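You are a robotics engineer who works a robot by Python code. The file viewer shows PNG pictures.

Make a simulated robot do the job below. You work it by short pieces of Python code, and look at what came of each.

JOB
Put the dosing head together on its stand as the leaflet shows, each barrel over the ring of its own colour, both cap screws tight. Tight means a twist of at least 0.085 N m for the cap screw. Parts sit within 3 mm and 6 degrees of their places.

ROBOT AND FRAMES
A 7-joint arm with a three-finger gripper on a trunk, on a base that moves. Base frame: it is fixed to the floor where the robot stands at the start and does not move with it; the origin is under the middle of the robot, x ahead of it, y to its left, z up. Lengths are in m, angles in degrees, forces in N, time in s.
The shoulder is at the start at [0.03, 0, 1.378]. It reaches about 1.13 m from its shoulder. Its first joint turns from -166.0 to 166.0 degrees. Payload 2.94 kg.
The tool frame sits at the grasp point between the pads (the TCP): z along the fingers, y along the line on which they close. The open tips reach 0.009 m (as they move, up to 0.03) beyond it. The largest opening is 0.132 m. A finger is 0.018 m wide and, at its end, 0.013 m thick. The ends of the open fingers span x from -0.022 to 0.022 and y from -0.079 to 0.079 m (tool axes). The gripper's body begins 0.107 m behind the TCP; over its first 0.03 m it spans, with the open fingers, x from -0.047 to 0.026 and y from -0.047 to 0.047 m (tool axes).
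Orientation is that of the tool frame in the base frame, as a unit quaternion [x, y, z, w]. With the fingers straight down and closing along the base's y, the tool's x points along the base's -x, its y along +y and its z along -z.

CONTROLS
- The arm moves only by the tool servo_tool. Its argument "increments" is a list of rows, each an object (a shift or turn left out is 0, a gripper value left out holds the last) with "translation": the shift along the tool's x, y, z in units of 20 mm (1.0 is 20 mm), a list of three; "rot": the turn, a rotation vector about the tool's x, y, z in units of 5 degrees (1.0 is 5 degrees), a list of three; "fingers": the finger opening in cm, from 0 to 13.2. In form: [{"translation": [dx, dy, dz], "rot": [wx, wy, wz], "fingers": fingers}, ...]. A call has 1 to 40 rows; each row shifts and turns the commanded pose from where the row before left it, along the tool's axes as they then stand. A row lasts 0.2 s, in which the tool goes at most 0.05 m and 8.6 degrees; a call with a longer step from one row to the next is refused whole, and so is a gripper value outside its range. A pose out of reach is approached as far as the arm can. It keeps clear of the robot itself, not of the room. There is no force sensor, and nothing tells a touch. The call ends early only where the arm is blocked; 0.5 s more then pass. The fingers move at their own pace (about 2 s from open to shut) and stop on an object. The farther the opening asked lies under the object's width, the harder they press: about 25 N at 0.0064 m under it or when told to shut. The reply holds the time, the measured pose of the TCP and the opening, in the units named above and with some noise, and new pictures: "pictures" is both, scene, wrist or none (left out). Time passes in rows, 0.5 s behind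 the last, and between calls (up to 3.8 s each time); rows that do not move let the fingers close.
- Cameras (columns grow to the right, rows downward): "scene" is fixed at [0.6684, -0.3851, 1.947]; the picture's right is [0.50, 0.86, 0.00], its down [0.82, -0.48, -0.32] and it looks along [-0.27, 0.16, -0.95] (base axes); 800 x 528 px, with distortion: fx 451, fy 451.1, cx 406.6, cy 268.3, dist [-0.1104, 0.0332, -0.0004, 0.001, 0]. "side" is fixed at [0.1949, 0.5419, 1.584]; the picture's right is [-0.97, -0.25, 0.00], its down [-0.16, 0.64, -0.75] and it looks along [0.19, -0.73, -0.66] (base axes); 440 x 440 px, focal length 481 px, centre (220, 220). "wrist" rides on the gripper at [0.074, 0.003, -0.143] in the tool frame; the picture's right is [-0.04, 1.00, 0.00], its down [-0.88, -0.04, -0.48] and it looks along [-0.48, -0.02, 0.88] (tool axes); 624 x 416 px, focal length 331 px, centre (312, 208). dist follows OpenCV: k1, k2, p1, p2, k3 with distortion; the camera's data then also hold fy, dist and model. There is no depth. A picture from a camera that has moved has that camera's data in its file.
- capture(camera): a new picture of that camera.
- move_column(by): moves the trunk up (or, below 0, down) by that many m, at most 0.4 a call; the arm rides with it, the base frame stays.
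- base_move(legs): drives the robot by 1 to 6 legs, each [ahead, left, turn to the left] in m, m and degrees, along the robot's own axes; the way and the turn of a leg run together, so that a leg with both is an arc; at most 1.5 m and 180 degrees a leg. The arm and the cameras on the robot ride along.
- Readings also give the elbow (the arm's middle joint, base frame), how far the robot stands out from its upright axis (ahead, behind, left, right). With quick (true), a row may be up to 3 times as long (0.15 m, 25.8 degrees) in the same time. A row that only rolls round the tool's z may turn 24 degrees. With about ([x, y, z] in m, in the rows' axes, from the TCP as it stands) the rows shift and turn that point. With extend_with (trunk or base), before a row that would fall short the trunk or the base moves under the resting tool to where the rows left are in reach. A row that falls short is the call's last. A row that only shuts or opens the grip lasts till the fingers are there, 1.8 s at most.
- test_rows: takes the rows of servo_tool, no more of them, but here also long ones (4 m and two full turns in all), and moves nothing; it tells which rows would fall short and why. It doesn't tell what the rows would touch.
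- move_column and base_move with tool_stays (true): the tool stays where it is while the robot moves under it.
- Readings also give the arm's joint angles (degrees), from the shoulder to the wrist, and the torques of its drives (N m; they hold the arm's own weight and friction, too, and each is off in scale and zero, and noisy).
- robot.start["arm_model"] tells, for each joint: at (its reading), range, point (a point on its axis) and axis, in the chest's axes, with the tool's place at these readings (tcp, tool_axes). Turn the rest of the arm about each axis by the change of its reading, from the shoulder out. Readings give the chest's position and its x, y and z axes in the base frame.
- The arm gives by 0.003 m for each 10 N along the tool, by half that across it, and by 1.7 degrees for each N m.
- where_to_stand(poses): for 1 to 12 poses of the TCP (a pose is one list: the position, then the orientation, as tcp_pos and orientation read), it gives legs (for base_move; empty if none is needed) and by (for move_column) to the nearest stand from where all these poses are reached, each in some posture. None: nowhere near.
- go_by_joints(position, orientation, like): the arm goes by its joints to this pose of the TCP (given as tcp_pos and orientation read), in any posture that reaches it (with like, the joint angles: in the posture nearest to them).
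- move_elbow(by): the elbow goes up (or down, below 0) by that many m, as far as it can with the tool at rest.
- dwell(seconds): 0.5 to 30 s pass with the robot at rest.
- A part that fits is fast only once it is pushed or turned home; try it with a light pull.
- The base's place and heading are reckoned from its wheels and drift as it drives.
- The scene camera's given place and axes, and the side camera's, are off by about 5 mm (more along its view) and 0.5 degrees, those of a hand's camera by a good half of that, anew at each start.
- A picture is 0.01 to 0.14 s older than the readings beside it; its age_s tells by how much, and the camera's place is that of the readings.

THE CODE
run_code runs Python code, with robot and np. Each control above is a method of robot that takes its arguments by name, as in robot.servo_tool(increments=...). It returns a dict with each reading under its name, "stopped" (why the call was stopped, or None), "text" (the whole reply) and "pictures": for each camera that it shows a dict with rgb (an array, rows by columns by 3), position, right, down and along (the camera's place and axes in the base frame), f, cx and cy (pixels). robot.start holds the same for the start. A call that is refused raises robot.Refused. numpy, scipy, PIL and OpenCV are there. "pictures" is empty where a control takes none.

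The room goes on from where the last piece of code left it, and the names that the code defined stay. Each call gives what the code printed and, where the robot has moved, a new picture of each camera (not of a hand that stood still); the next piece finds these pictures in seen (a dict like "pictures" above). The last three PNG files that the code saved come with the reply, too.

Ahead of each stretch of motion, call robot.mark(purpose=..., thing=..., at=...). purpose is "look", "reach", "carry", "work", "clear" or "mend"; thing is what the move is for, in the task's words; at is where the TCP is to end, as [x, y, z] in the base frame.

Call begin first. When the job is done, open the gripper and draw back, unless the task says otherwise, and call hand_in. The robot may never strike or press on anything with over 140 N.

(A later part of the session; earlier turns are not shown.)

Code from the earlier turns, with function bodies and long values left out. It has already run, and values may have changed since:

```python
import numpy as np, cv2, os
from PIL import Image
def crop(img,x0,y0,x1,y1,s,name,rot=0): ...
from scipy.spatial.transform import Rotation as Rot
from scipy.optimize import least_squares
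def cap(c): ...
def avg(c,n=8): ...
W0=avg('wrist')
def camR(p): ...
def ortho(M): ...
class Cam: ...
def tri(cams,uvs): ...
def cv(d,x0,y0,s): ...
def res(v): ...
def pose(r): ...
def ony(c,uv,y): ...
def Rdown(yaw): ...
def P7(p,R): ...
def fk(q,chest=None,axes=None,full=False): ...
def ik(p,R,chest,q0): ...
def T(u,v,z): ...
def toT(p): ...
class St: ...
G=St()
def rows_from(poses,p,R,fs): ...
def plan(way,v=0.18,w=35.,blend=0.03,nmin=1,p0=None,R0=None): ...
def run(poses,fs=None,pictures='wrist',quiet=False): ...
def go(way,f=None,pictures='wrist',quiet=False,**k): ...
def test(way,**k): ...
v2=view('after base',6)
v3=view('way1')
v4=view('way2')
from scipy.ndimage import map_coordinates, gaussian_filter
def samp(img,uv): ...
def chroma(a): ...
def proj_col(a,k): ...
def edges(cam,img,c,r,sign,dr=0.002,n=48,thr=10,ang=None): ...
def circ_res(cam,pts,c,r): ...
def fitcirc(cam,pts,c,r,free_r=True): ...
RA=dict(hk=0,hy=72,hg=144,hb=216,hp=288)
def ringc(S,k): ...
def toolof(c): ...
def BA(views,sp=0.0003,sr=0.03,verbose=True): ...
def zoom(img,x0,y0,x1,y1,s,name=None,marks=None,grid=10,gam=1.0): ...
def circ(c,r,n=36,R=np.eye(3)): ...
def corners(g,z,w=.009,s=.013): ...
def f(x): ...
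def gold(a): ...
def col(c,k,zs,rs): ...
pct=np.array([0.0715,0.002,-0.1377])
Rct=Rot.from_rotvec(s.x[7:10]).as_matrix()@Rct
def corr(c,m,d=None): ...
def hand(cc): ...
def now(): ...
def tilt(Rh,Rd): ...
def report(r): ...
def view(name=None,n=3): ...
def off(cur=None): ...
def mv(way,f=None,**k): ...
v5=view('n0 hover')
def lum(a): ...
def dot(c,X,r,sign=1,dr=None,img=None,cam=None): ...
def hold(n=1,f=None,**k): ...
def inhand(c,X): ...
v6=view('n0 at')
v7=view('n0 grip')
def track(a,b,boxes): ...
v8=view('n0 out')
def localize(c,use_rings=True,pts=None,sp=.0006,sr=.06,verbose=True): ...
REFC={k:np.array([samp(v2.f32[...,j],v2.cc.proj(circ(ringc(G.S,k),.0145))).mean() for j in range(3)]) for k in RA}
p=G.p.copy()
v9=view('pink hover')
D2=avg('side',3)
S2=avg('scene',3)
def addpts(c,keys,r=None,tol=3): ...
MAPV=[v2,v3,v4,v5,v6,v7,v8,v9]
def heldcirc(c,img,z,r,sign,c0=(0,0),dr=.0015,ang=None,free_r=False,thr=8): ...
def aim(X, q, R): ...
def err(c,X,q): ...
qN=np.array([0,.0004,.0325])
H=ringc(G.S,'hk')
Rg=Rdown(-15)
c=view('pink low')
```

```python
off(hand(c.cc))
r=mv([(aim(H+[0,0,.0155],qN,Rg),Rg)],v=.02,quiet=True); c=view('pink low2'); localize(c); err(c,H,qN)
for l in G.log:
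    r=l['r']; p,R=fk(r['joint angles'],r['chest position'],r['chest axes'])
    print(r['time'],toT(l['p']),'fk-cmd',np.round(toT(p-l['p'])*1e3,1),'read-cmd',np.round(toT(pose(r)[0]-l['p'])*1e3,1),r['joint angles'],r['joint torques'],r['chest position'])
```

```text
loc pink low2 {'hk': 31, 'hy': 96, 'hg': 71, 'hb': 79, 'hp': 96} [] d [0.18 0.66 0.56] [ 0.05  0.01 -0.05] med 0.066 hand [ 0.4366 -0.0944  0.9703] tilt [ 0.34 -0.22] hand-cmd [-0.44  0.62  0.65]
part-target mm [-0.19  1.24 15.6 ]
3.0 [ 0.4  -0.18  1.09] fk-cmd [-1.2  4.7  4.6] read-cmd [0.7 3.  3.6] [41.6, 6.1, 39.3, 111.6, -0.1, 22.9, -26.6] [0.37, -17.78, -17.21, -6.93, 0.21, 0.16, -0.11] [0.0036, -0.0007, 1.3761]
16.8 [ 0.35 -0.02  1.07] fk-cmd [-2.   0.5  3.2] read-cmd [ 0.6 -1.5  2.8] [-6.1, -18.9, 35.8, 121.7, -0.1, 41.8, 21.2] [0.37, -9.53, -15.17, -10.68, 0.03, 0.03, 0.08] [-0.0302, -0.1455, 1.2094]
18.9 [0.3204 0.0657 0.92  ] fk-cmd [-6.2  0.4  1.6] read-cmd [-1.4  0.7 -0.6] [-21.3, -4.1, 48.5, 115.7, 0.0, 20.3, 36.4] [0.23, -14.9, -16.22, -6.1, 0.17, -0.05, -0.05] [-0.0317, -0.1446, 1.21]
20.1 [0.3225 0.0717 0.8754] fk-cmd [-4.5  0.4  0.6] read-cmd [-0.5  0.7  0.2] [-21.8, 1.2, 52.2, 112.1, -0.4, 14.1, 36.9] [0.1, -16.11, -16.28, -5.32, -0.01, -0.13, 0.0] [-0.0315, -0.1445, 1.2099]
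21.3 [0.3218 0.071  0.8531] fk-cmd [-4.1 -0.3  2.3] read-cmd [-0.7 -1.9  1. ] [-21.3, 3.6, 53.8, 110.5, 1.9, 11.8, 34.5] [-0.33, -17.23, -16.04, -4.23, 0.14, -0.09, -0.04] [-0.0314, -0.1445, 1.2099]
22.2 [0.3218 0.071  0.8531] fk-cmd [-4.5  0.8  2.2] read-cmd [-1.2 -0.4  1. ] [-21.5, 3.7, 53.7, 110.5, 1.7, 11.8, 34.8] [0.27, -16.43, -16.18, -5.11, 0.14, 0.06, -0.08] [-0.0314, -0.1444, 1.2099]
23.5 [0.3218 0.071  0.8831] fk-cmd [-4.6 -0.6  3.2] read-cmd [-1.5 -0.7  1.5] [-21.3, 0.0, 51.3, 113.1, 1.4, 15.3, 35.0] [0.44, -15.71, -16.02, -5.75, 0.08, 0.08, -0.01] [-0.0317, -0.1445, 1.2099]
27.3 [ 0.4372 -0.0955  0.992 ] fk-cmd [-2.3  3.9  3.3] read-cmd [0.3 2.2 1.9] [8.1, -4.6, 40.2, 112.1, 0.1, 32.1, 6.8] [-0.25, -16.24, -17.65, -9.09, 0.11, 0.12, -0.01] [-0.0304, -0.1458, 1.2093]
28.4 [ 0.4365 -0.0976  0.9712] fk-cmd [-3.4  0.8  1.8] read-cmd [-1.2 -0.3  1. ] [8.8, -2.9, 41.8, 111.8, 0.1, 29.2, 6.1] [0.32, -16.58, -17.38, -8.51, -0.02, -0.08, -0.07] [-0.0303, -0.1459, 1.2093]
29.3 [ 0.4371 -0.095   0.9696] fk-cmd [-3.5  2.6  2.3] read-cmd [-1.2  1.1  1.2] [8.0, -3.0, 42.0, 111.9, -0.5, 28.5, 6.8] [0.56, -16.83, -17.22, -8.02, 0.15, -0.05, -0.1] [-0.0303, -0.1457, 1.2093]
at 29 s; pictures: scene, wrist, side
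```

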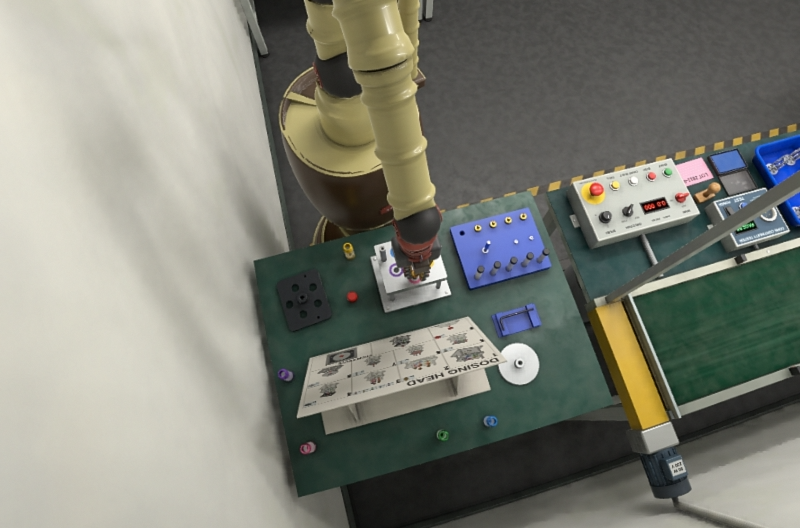

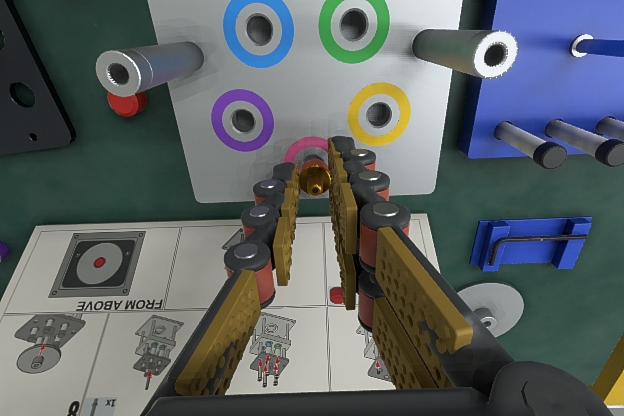

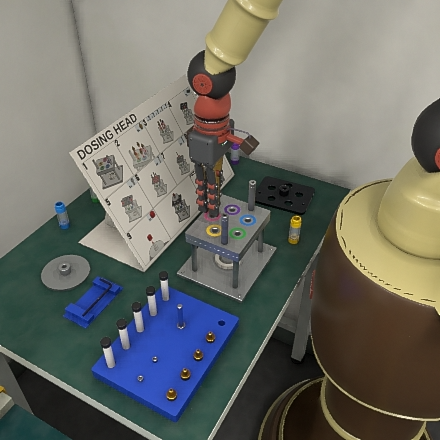

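```python
for i in range(2):
    r=robot.dwell(seconds=0.5); G.last=r; c=view('dwell'); localize(c); err(c,H,qN); print(r['time'],r['joint angles'],r['joint torques'])
```

```text
loc dwell {'hk': 31, 'hy': 96, 'hg': 71, 'hb': 79, 'hp': 96} [] d [0.07 0.73 0.5 ] [ 0.05 -0.01 -0.05] med 0.062 hand [ 0.4364 -0.0946  0.9704] tilt [ 0.32 -0.19] hand-cmd [-0.62  0.46  0.76]
part-target mm [-0.38  1.1  15.72]
29.8 [8.1, -3.0, 42.0, 111.9, -0.4, 28.5, 6.7] [-0.12, -15.93, -17.73, -8.43, 0.02, 0.1, -0.01]
loc dwell {'hk': 31, 'hy': 96, 'hg': 71, 'hb': 80, 'hp': 96} [] d [0.09 0.69 0.53] [ 0.04 -0.01 -0.05] med 0.067 hand [ 0.4363 -0.0946  0.9704] tilt [ 0.33 -0.2 ] hand-cmd [-0.72  0.47  0.8 ]
part-target mm [-0.47  1.1  15.76]
30.3 [8.1, -3.0, 42.0, 111.9, -0.4, 28.5, 6.7] [-0.29, -16.07, -17.23, -8.15, 0.1, 0.0, 0.0]
at 30 s; pictures: scene, wrist, side
```

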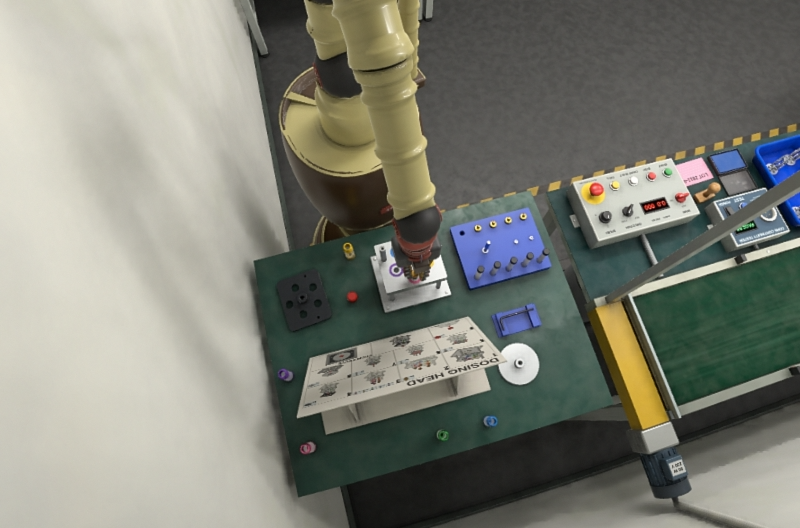

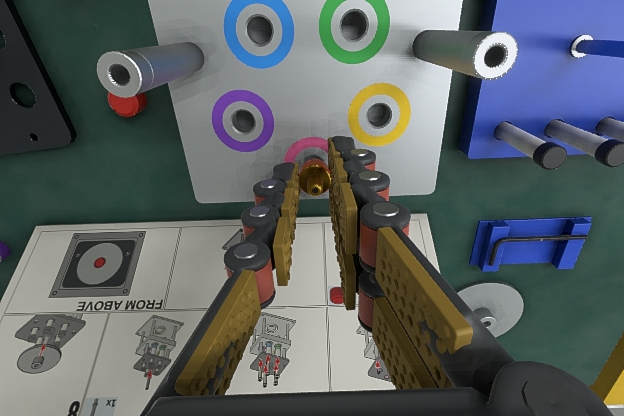

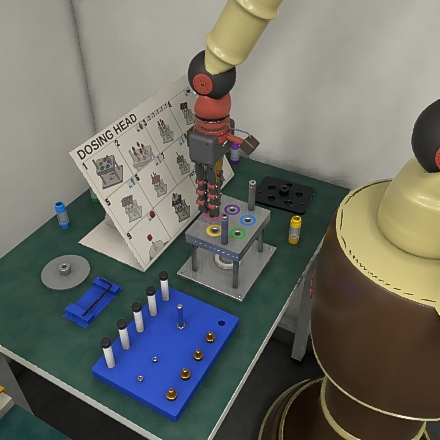

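```python
def step(d,v=.02,f=None,name='step',n=None,**k):
    r=go([(G.p+T(*d)*1e-3,None)],f,v=v,quiet=True,**k); c=view(name,2); localize(c); print('  ',r['time'],r['stopped'],r['finger_gap'],r['joint angles'],r['joint torques']); return c
c=step([.3,-.7,-2.0]); e=err(c,H,qN)
```

```text
loc step {'hk': 29, 'hy': 96, 'hg': 69, 'hb': 76, 'hp': 96} [] d [-1.42 -0.62  0.26] [ 0.04  0.   -0.04] med 0.067 hand [ 0.4371 -0.0964  0.9686] tilt [ 0.26 -0.21] hand-cmd [-0.29 -0.67  0.94]
   30.9 None 0.0169 [8.3, -2.8, 42.1, 111.8, -0.4, 28.3, 6.4] [0.51, -16.59, -17.18, -8.46, 0.03, -0.05, -0.03]
part-target mm [ 0.22 -0.74 13.9 ]
at 31 s; pictures: scene, wrist, side
```

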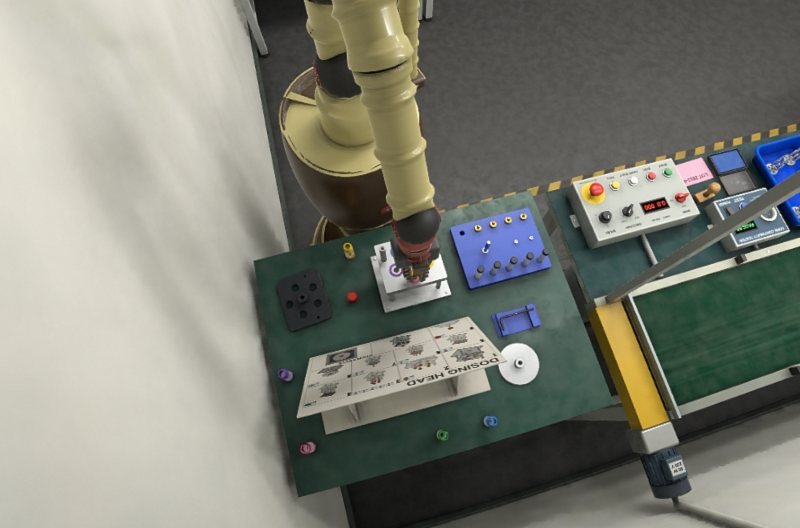

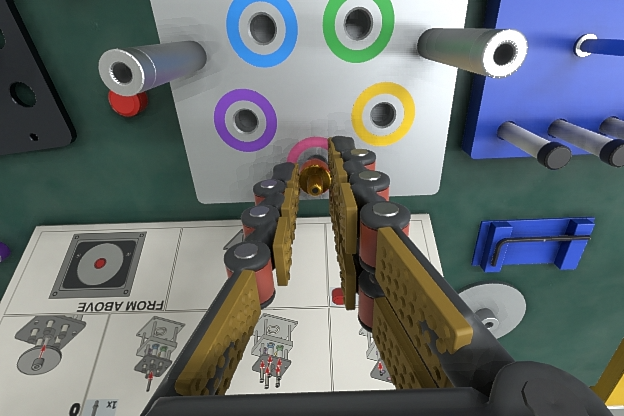

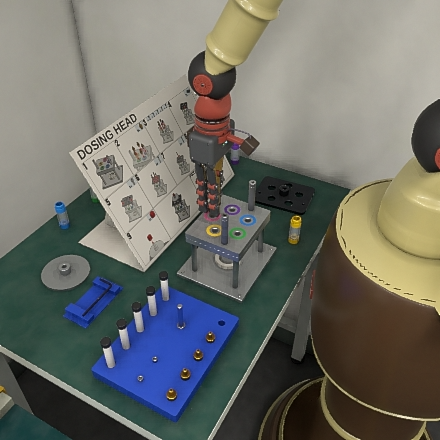

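```python
cref=c
def shift_in_hand(a,b,box=(315,183,11)):
    return track(a,b,[box])[0]
c=step([0,0,-7.0],v=.015); e=err(c,H,qN); print('slip px',shift_in_hand(cref,c))
zoom(c.rgb,270,125,365,235,7,'a.png',gam=.7)
```

```text
loc step {'hk': 23, 'hy': 95, 'hg': 69, 'hb': 76, 'hp': 96} [] d [-0.76 -0.21 -0.29] [ 0.04  0.01 -0.03] med 0.069 hand [ 0.4364 -0.0959  0.9627] tilt [ 0.41 -0.12] hand-cmd [-0.99 -0.11  2.08]
   32.1 None 0.0169 [8.4, -2.3, 42.6, 111.6, -0.2, 27.5, 6.3] [0.52, -14.69, -16.09, -7.25, -0.03, -0.13, -0.1]
part-target mm [-0.4  -0.14  8.04]
slip px [-0.1299 -0.41  ]
at 32 s; pictures: scene, wrist, side, a.png
```

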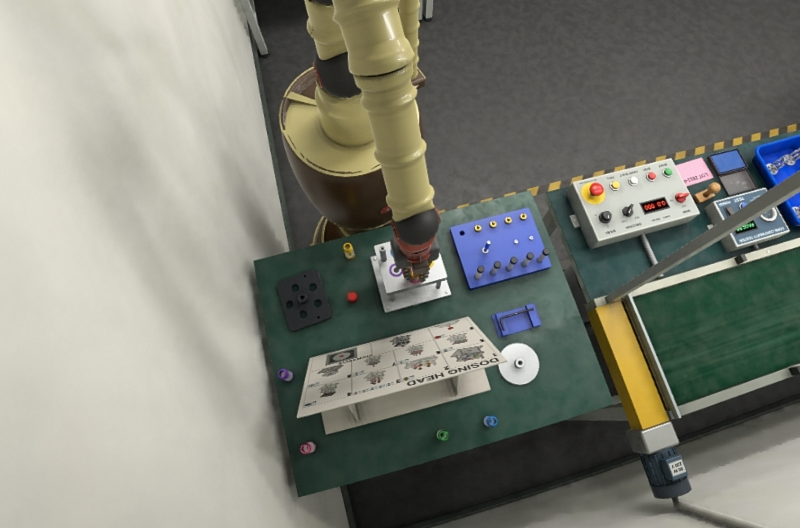

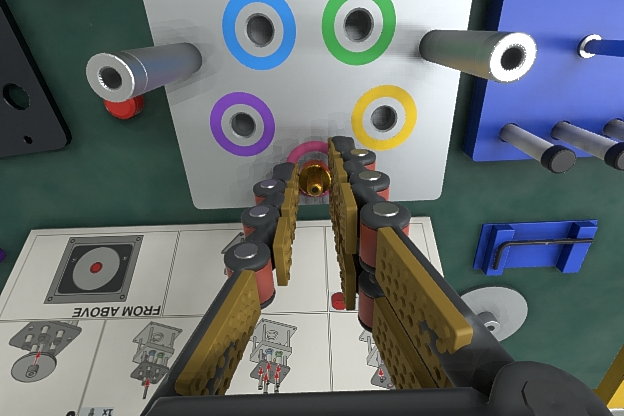

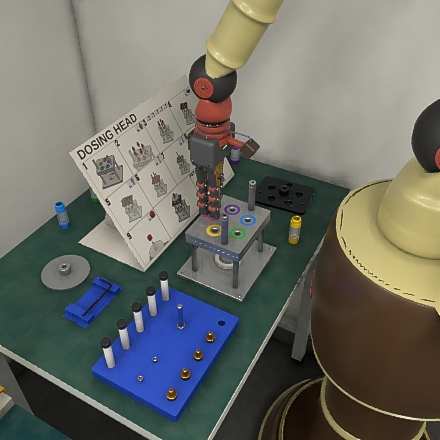

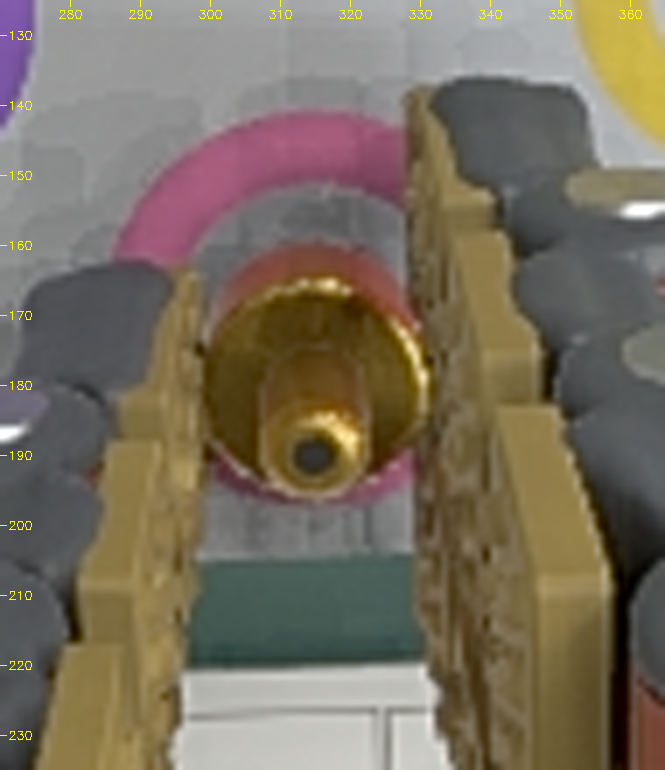

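```python
c=step([0,0,-5.0],v=.012); e=err(c,H,qN); print('slip px',shift_in_hand(cref,c))
zoom(c.rgb,270,125,365,235,7,'a.png',gam=.7)
```

```text
loc step {'hk': 19, 'hy': 93, 'hg': 69, 'hb': 76, 'hp': 96} [] d [-0.55  0.38  0.71] [0.13 0.03 0.05] med 0.074 hand [ 0.4363 -0.0959  0.9596] tilt [ 0.52 -0.07] hand-cmd [-1.03 -0.16  3.94]
   33.0 None 0.0169 [8.4, -2.0, 42.8, 111.5, -0.1, 27.0, 6.1] [0.61, -12.72, -13.35, -5.89, -0.32, 0.05, -0.05]
part-target mm [-0.38 -0.15  4.9 ]
slip px [-0.0863 -0.3714]
at 33 s; pictures: scene, wrist, side, a.png
```

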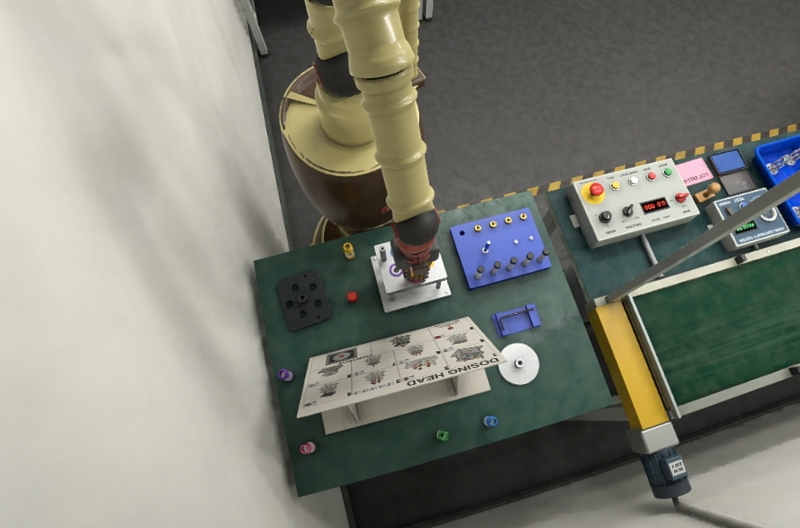

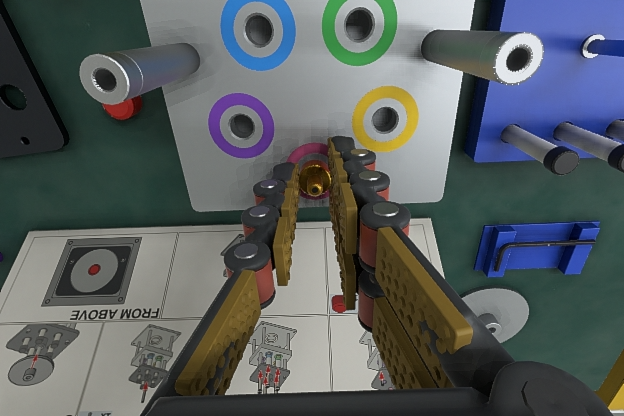

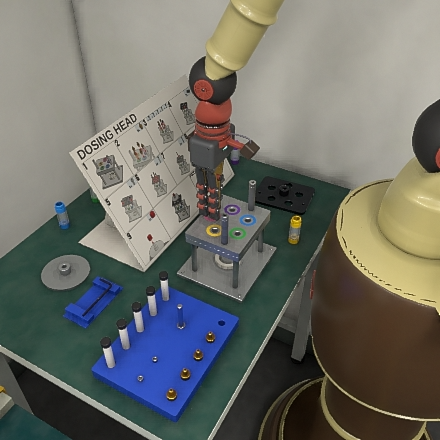

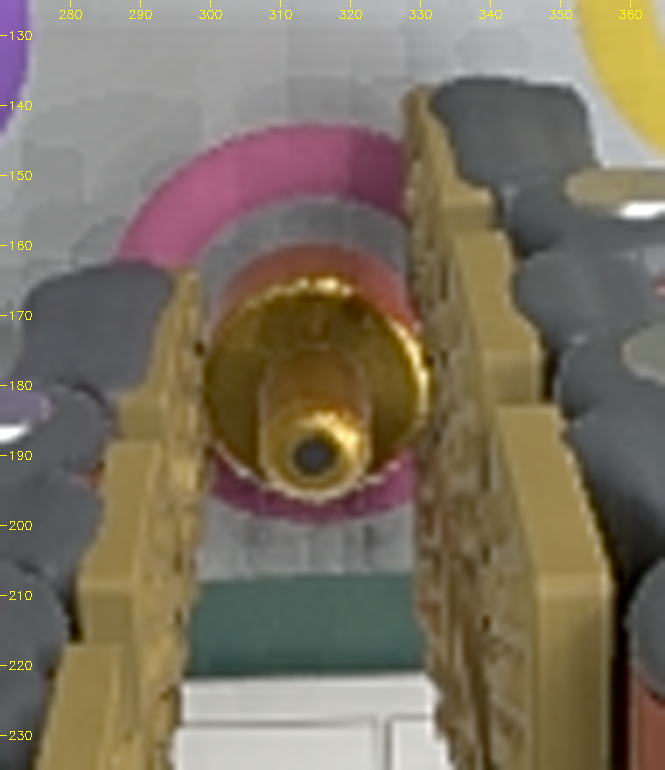

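```python
c=step([0,0,-6.0],v=.012); e=err(c,H,qN); print('slip px',shift_in_hand(cref,c))
zoom(c.rgb,270,125,365,235,7,'a.png',gam=.7)
```

```text
loc step {'hk': 14, 'hy': 93, 'hg': 68, 'hb': 74, 'hp': 96} [] d [ 0.05 -1.19 -1.18] [ 0.05  0.03 -0.02] med 0.067 hand [ 0.4367 -0.0959  0.9553] tilt [ 0.37 -0.14] hand-cmd [-0.66 -0.11  5.65]
   34.2 None 0.0169 [8.4, -1.3, 43.0, 111.1, -0.1, 26.7, 6.2] [0.84, -11.66, -11.91, -5.07, -0.19, -0.38, -0.11]
part-target mm [-0.09 -0.14  0.6 ]
slip px [-0.2916 -0.1957]
at 34 s; pictures: scene, wrist, side, a.png
```

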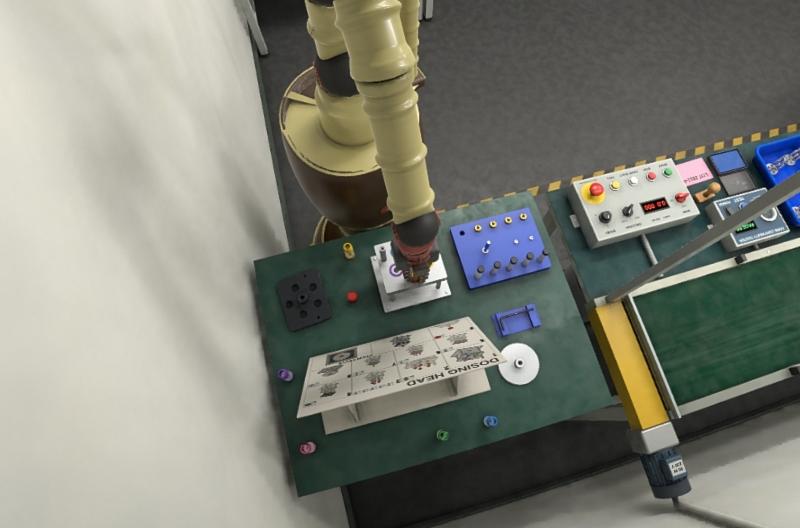

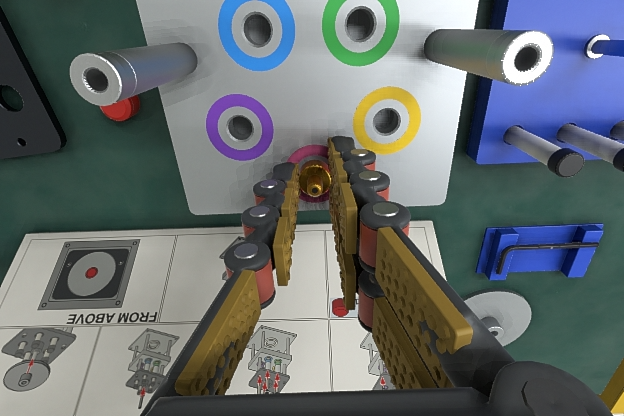

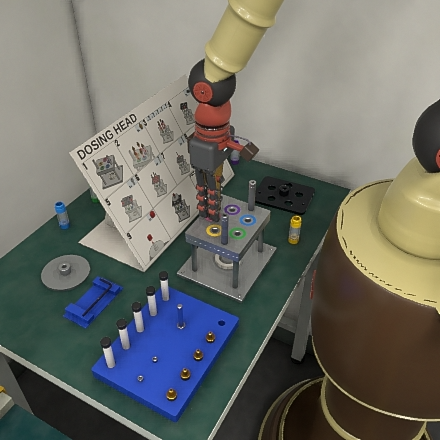

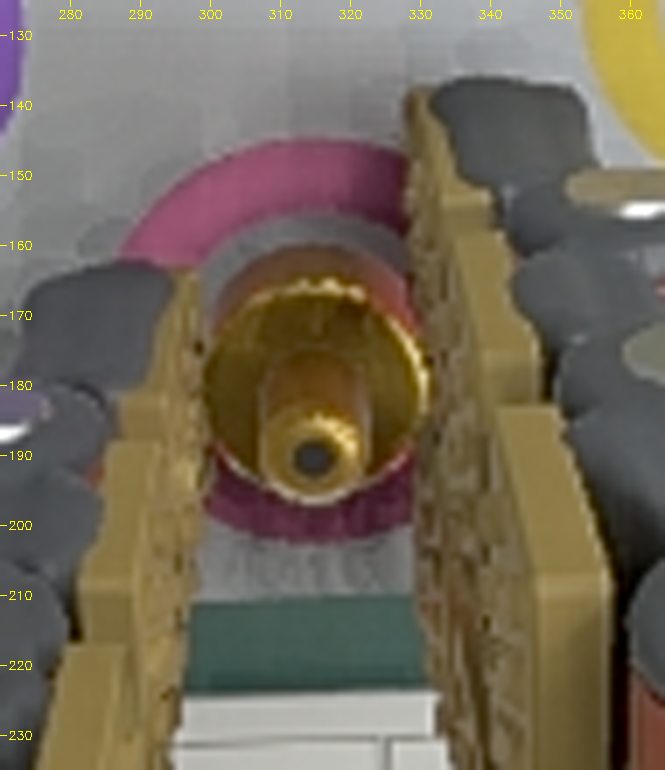

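```python
robot.mark(purpose='work',thing='press the nozzle home and try it',at=[float(x) for x in H+[0,0,.033]])
c=step([0,0,-2.5],v=.012); e=err(c,H,qN); print('slip px',shift_in_hand(cref,c))
```

```text
loc step {'hk': 17, 'hy': 94, 'hg': 68, 'hb': 74, 'hp': 96} [] d [-0.   -1.07 -1.06] [ 0.03  0.04 -0.05] med 0.066 hand [ 0.4369 -0.0957  0.955 ] tilt [ 0.33 -0.21] hand-cmd [-0.44  0.03  7.82]
   35.0 None 0.0169 [8.3, -1.1, 43.0, 110.8, -0.3, 26.8, 6.4] [1.39, -8.92, -10.23, -5.72, -0.52, -1.53, 0.07]
part-target mm [ 0.11 -0.04  0.28]
slip px [-0.0611  0.3168]
at 35 s; pictures: scene, wrist, side
```

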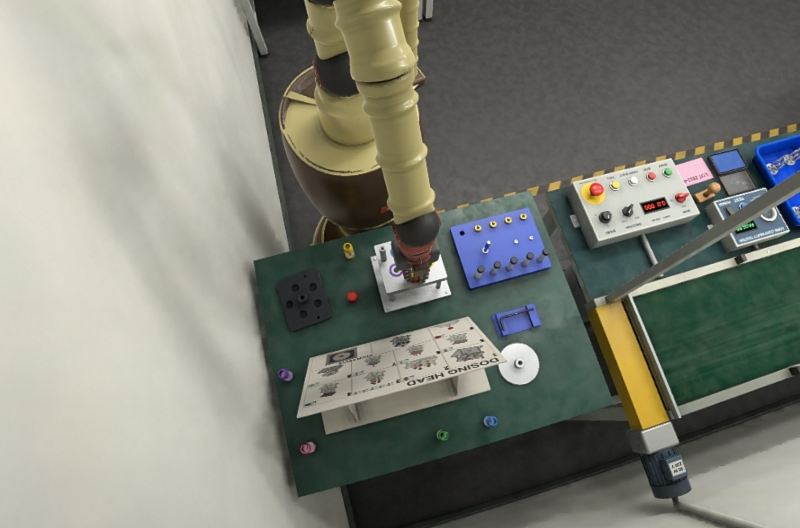

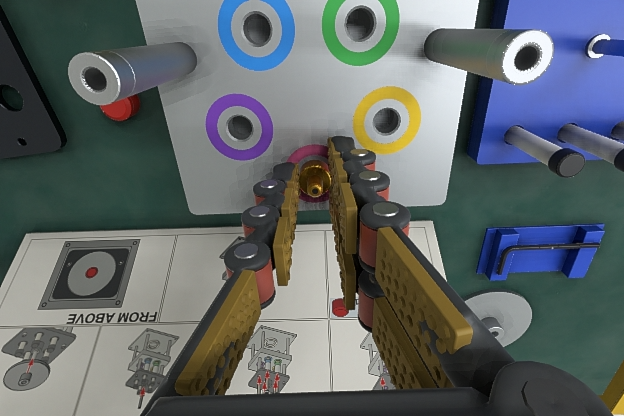

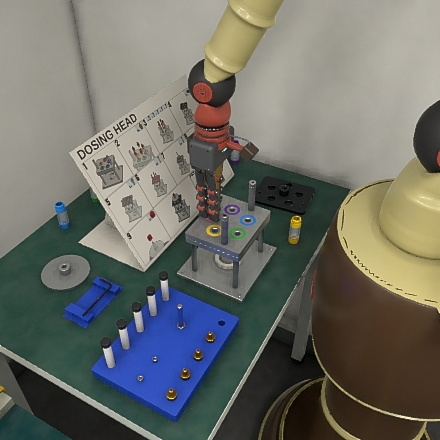

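```python
c=step([0,0,8.5],v=.02); e=err(c,H,qN); print('slip px',shift_in_hand(cref,c))
```

```text
loc step {'hk': 16, 'hy': 93, 'hg': 68, 'hb': 74, 'hp': 96} [] d [ 0.07 -1.21 -1.2 ] [ 0.05  0.04 -0.03] med 0.066 hand [ 0.4369 -0.0957  0.9548] tilt [ 0.42 -0.18] hand-cmd [-0.48  0.03 -0.8 ]
   36.0 None 0.0169 [8.3, -1.6, 43.1, 111.4, -0.3, 26.5, 6.3] [1.59, -16.81, -16.73, -7.14, -0.21, 0.55, -0.02]
part-target mm [ 0.12 -0.03  0.15]
slip px [0.0514 0.3537]
at 36 s; pictures: scene, wrist, side
```

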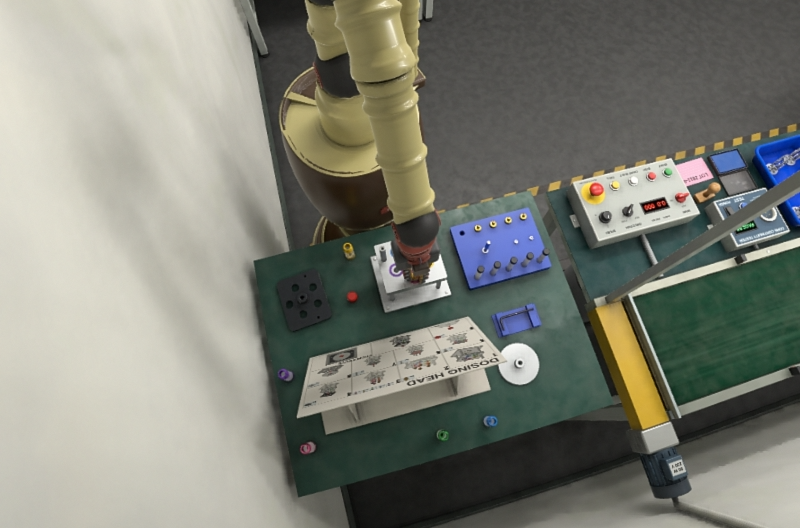

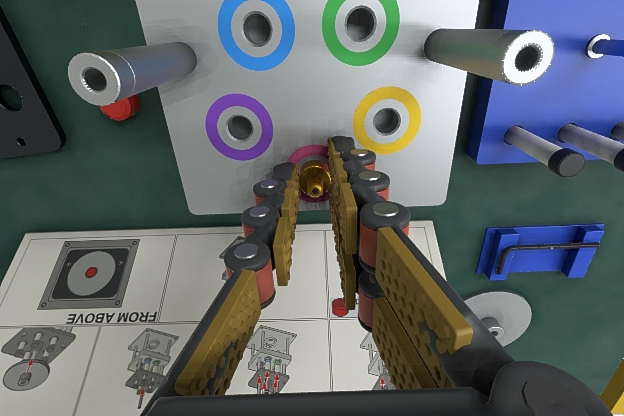

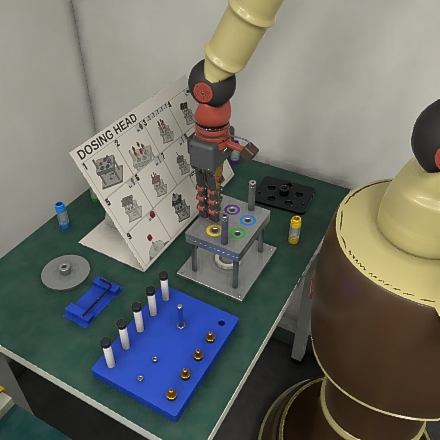

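```python
def Rp(psi): return Rdown(-15+psi)
def fl(p): return [float(x) for x in p]
def at(p,z): return np.r_[np.array(p)[:2],z]
G.oR0=Rot.from_rotvec(np.radians(T(.15,-.2,.1))).as_matrix()
def setoff(o=(.3,.3,-.7)): G.op=T(*o)*1e-3; G.oR=G.oR0
def release(f,n=1):
    return hold(n,f,quiet=True,pictures='none')
ZT=1.062
def nozzle_pick(i,psi):
    N=at(G.L['n%d'%i],.8405); Rg=Rp(psi); qT=np.array([0,.0004,.0127])
    robot.mark(purpose='reach',thing='nozzle',at=fl(aim(N,qT,Rg)))
    setoff((-.3,1.0,-.6)); p=G.p-G.op
    mv([(at(p,ZT),None),(at(N,ZT),Rg),(aim(N+[0,0,.014],qT,Rg),None)],v=.22,w=40,blend=.05,quiet=True)
    c=view('n%d hover'%i); addpts(c,[k for k in ['n0','n1','n2','n3','n4','s0','s1'] if k not in G.gone]); localize(c,use_rings=False); e=err(c,N,qT)
    given=hand(corr(c,G.m))[0]; p=hand(c.cc)[0]; mid=(given+p)/2
    d=aim(N,qT,hand(c.cc)[1])-mid
    go([(G.p+d,None)],v=.05,quiet=True,pictures='none')
    r=hold(1,0.0,quiet=True); c=view('n%d grip'%i); addpts(c,[k for k in ['n0','n1','n2','n3','n4','s0','s1'] if k not in G.gone and k!='n%d'%i]); localize(c,use_rings=False)
    z=hand(c.cc)[0][2]-.8405
    print('gap',r['finger_gap'],'tip z in hand',z,heldcirc(c,lum(c.f32),z,.0015,1,(0,.0005),dr=.001,free_r=True)[:3])
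    G.gone.add('n%d'%i); G.cgrip=c
    return np.array([0,.0004,z+.0195])
G.gone={'n0'}
robot.mark(purpose='clear',thing='nozzle',at=fl(at(G.p,ZT)))
release(2.8)
q=nozzle_pick(1,0)
zoom(G.cgrip.rgb,270,125,365,235,7,'a.png',gam=.7)
```

```text
loc n1 hover {} ['n1', 'n2', 'n3', 'n4', 's0'] d [-0.36 -1.25  0.49] [-0.   -0.   -0.06] med 0.067 hand [0.3201 0.1138 0.8681] tilt [-0.2  -0.19] hand-cmd [-0.81 -1.15  1.52]
part-target mm [-1.15 -0.19 14.92]
loc n1 grip {} ['n2', 'n3', 'n4', 's0', 's1'] d [-0.21  0.19  0.78] [0.03 0.01 0.02] med 0.093 hand [0.3201 0.1134 0.8523] tilt [-0.12  0.27] hand-cmd [-1.7  -1.04  0.36]
gap 0.0171 tip z in hand 0.011789684162301528 (array([-0.001 ,  0.0006,  0.0118]), np.float64(0.0019127155447179597), np.float64(0.48106291765496845))
at 43 s; pictures: scene, wrist, side, a.png
```

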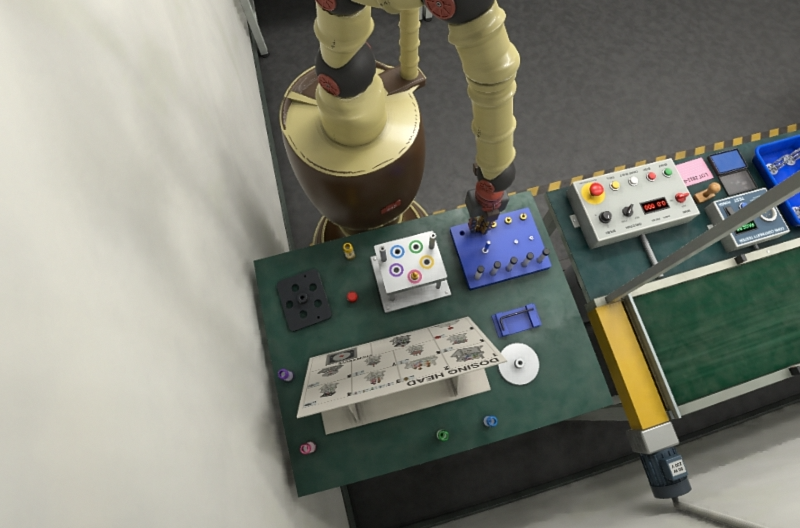

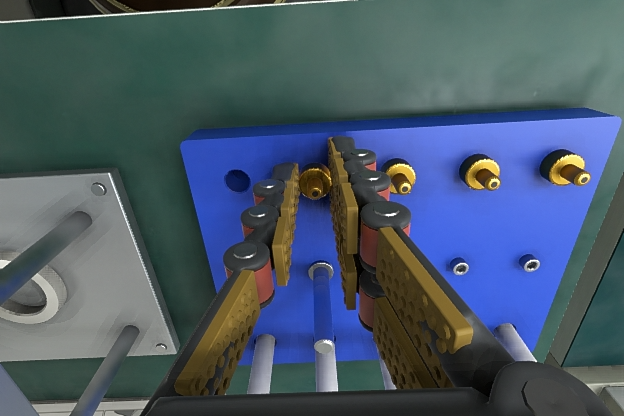

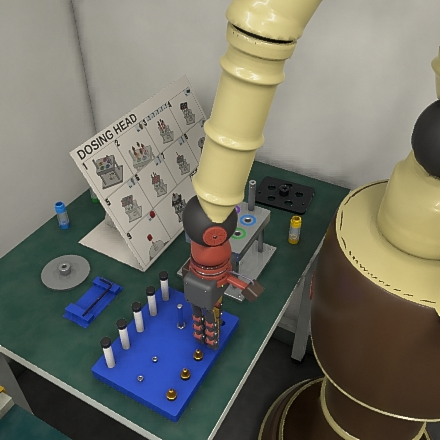

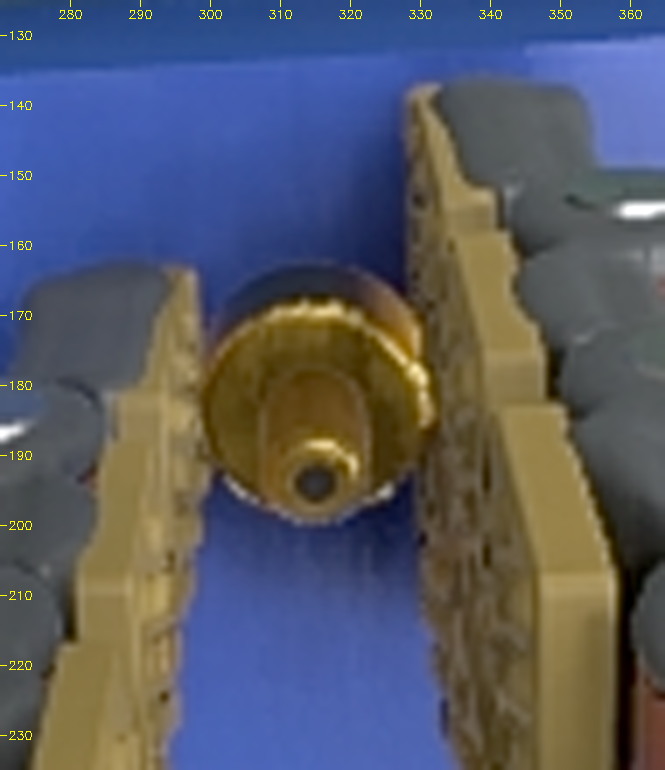

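```python
def blob(img,uv,rad,lo=None,sign=-1,it=3):
    s=4; uv=np.array(uv,float)
    for i in range(it):
        g=np.arange(-rad*s,rad*s+1)/s; X,Y=np.meshgrid(g,g); P_=np.stack([X+uv[0],Y+uv[1]],-1); v=samp(img,P_)*sign; m=X*X+Y*Y<=rad*rad
        core=np.percentile(v[m],95); rim=np.median(v[m&(X*X+Y*Y>(.8*rad)**2)]); w=np.clip((v-(rim+.45*(core-rim)))/(.2*(core-rim)+1e-6),0,1)*m
        uv=np.array([(P_[...,0]*w).sum(),(P_[...,1]*w).sum()])/w.sum()
    return uv
cH=lambda: Cam(W0,pct,Rct)
def held_nozzle(c,z):
    img=gold(c.f32); g=cH().proj([0,.0004,z]); 
    sm=gaussian_filter(img,1.5); x0,y0=int(g[0]),int(g[1]); 
    best=min([(sm[y,x]-.6*np.mean([img[int(y+4*np.sin(a)+.5),int(x+4*np.cos(a)+.5)] for a in np.arange(8)*np.pi/4]),x,y) for y in range(y0-4,y0+5) for x in range(x0-3,x0+4)])
    uv=blob(img,(best[1]+.5,best[2]+.5),4.5); return uv,cH().onz(uv,z)
for cc_,z in ((v7,.0132),(v9,.0132),(cref,.0132),(c,.0132),(G.cgrip,.0118)): print(held_nozzle(cc_,z))
def nozzle_carry(q,k,psi):
    H=ringc(G.S,k); Rg=Rp(psi)
    robot.mark(purpose='carry',thing='nozzle to the %s ring'%dict(hk='pink',hp='purple',hb='blue',hg='green',hy='yellow')[k],at=fl(aim(H,q,Rg)))
    p=G.p.copy(); setoff((.4,0,-.8))
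    ps=plan([(p+[0,0,.02],None)],v=.05)[:-1]
    ps+=plan([(at(p,ZT),None),(at(aim(H,q,Rg),ZT)+G.op,G.oR@Rg),(aim(H+[0,0,.035],q,Rg)+G.op,None)],v=.2,w=40,blend=.045,p0=ps[-1][0],R0=ps[-1][1])
    ps+=plan([(aim(H+[0,0,.019],q,Rg)+G.op,None)],v=.04,p0=ps[-1][0],R0=ps[-1][1])
    run(ps,quiet=True); c=view('hover '+k); localize(c)
    uv,X=held_nozzle(c,q[2]-.0195); q=np.r_[X[:2]+QC,q[2]]; print('dot',uv,'q',q); err(c,H,q)
    return q,c
QC=np.array([0,.0004])-held_nozzle(c,.0129)[1][:2]; print('QC',QC)
q,c=nozzle_carry(q,'hp',0); cref=c
zoom(c.rgb,270,125,365,235,7,'a.png',gam=.7)
```

```text
(array([315.1831, 190.6518]), array([-0.0003,  0.0003,  0.0132]))
(array([315.1134, 190.8308]), array([-0.0004,  0.0003,  0.0132]))
(array([315.1035, 190.8152]), array([-0.0004,  0.0003,  0.0132]))
(array([315.1114, 191.4587]), array([-0.0007,  0.0003,  0.0132]))
(array([315.1869, 194.1012]), array([-0.0015,  0.0003,  0.0118]))
QC [0.0006 0.0001]
loc hover hp {'hk': 18, 'hy': 96, 'hg': 96, 'hb': 96, 'hp': 30} [] d [ 0.04 -1.37  0.05] [-0.01  0.01 -0.01] med 0.076 hand [ 0.4106 -0.1359  0.9721] tilt [-0.24 -0.1 ] hand-cmd [ 0.57 -2.08  0.43]
dot [315.0463 194.2063] q [-0.001   0.0003  0.0313]
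part-target mm [ 1.83 -2.23 18.63]
at 48 s; pictures: scene, wrist, side, a.png
```

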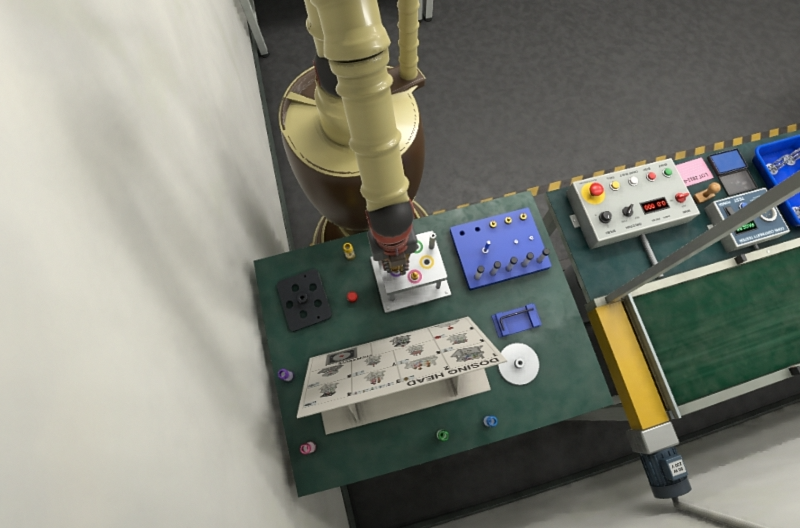

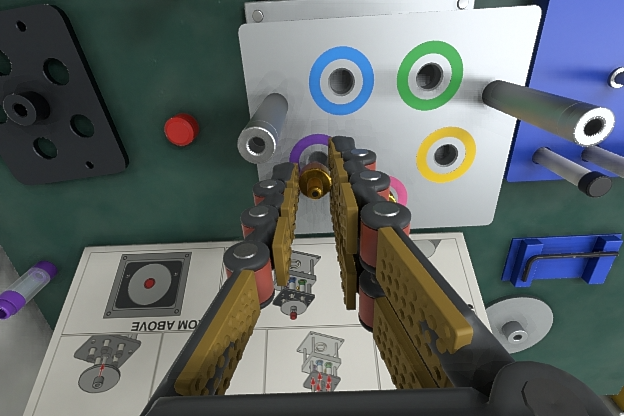

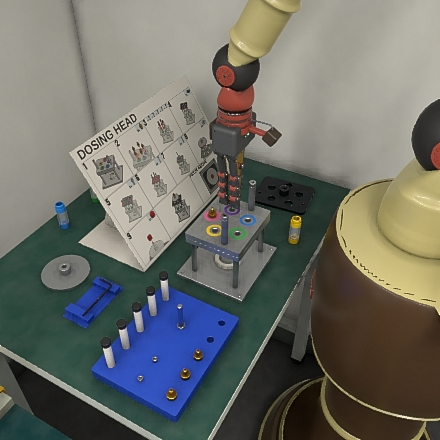

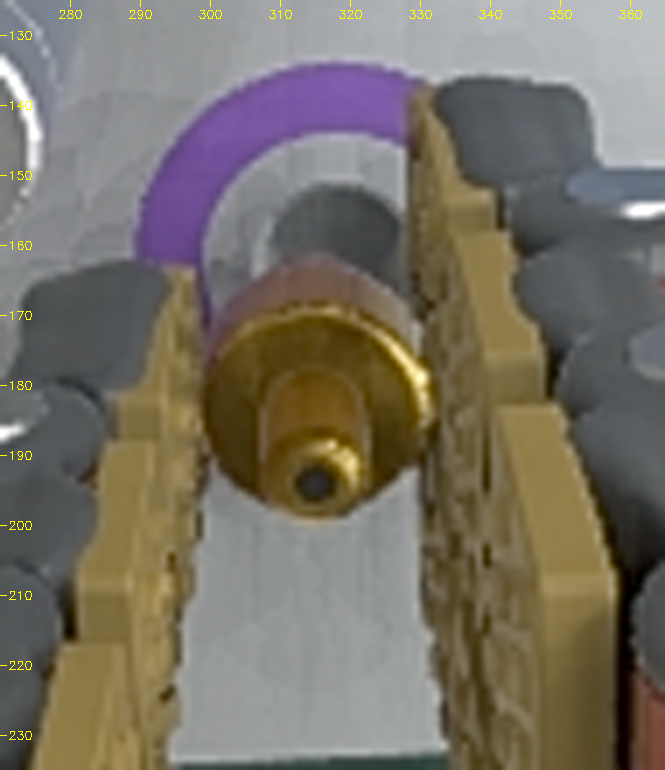

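```python
H=ringc(G.S,'hp')
c=step([-1.6,1.3,-4.3]); e=err(c,H,q)
```

```text
loc step {'hk': 15, 'hy': 96, 'hg': 96, 'hb': 96, 'hp': 26} [] d [-1.56 -0.42  0.08] [ 0.01  0.04 -0.06] med 0.069 hand [ 0.4084 -0.1344  0.968 ] tilt [-0.12 -0.12] hand-cmd [-0.03 -1.88  0.62]
   48.5 None 0.0171 [13.8, -5.5, 42.3, 116.3, -0.1, 26.9, 1.3] [0.51, -14.43, -16.62, -8.41, 0.14, -0.06, -0.02]
part-target mm [-0.3  -0.74 14.52]
at 49 s; pictures: scene, wrist, side
```

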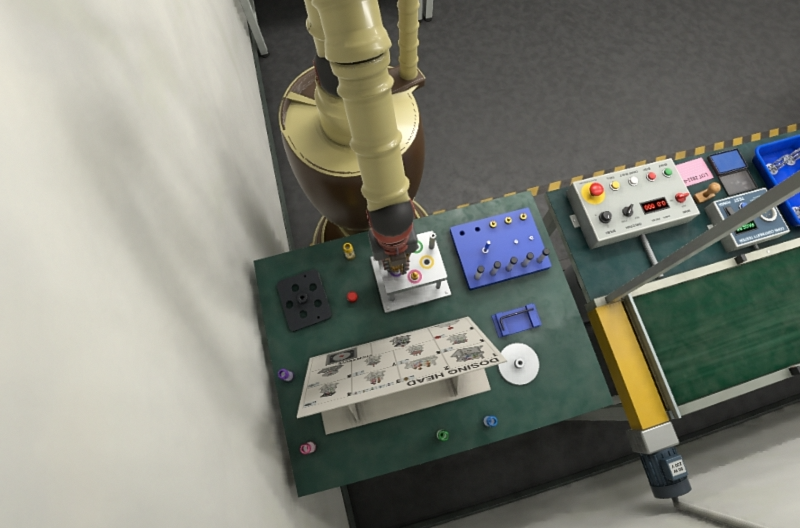

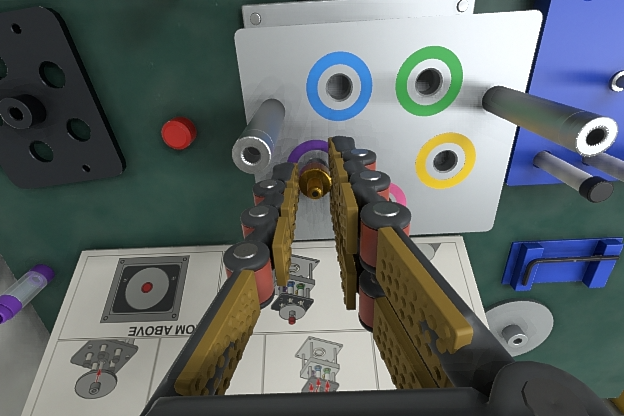

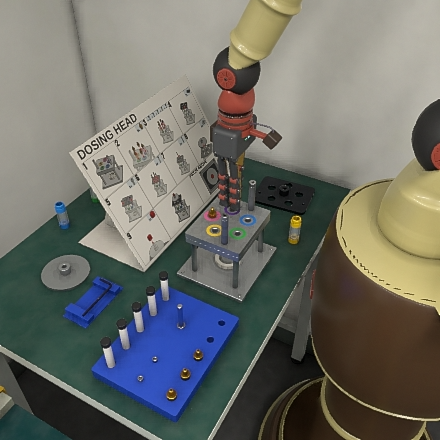

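```python
def nozzle_press(q,k,c,cref,corr_=(0,0)):
    H=ringc(G.S,k); e=err(c,H,q); z0=toT(hand(c.cc)[0]-G.p)[2]*1e3
    c=step([corr_[0],corr_[1],-(e[2]-6)],v=.02); e=err(c,H,q); sl=shift_in_hand(cref,c); print('slip',sl)
    if e[2]>9 or np.linalg.norm(sl)>1.6: print('NOT ENTERED'); return c,False
    robot.mark(purpose='work',thing='press the nozzle home and try it',at=fl(aim(H,q,G.R)))
    c=step([0,0,-12.8],v=.015); e=err(c,H,q); sl=shift_in_hand(cref,c); print('slip',sl)
    if e[2]>1.0: print('NOT HOME'); return c,False
    lag=(hand(c.cc)[0]-G.p)[2]*1e3-z0
    c=step([0,0,lag+1.7],v=.025); e=err(c,H,q); print('slip',shift_in_hand(cref,c))
    return c,e[2]<1.0
c,ok=nozzle_press(q,'hp',c,cref,(0.1,0.3)); print(ok)
```

```text
part-target mm [-0.3  -0.74 14.52]
loc step {'hy': 96, 'hg': 96, 'hb': 96, 'hp': 14} [] d [ 0.37  0.1  -0.68] [ 0.03 -0.03  0.09] med 0.07 hand [ 0.4077 -0.1333  0.9604] tilt [-0.21 -0.12] hand-cmd [-0.84 -1.07  1.57]
   49.6 None 0.0171 [13.7, -4.8, 42.9, 115.9, 0.1, 25.9, 1.3] [0.64, -13.72, -15.74, -8.17, 0.1, -0.3, -0.05]
part-target mm [-1.06  0.37  6.95]
slip [ 0.3147 -0.9829]
loc step {'hk': 12, 'hy': 96, 'hg': 96, 'hb': 96} [] d [-0.89 -0.24 -0.59] [ 0.02  0.01 -0.02] med 0.062 hand [ 0.4085 -0.1335  0.954 ] tilt [-0.1  -0.14] hand-cmd [-0.   -1.26  7.9 ]
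   51.0 None 0.0171 [13.5, -3.8, 43.4, 115.3, -0.2, 25.0, 1.7] [-1.12, -9.77, -12.27, -7.05, 0.64, -1.31, -0.17]
part-target mm [-0.16  0.18  0.48]
slip [-0.0614  0.1707]
loc step {'hk': 12, 'hy': 96, 'hg': 96, 'hb': 96, 'hp': 12} [] d [-0.82  0.39  0.04] [ 0.04  0.05 -0.11] med 0.063 hand [ 0.4087 -0.1335  0.954 ] tilt [-0.36 -0.17] hand-cmd [ 0.18 -1.26 -1.08]
   52.0 None 0.0171 [13.6, -4.1, 43.3, 115.6, -0.1, 25.3, 1.4] [0.38, -18.32, -20.11, -10.09, -0.21, -0.5, 0.1]
part-target mm [-0.12  0.16  0.48]
slip [-0.0153  0.1743]
True
at 52 s; pictures: scene, wrist, side
```

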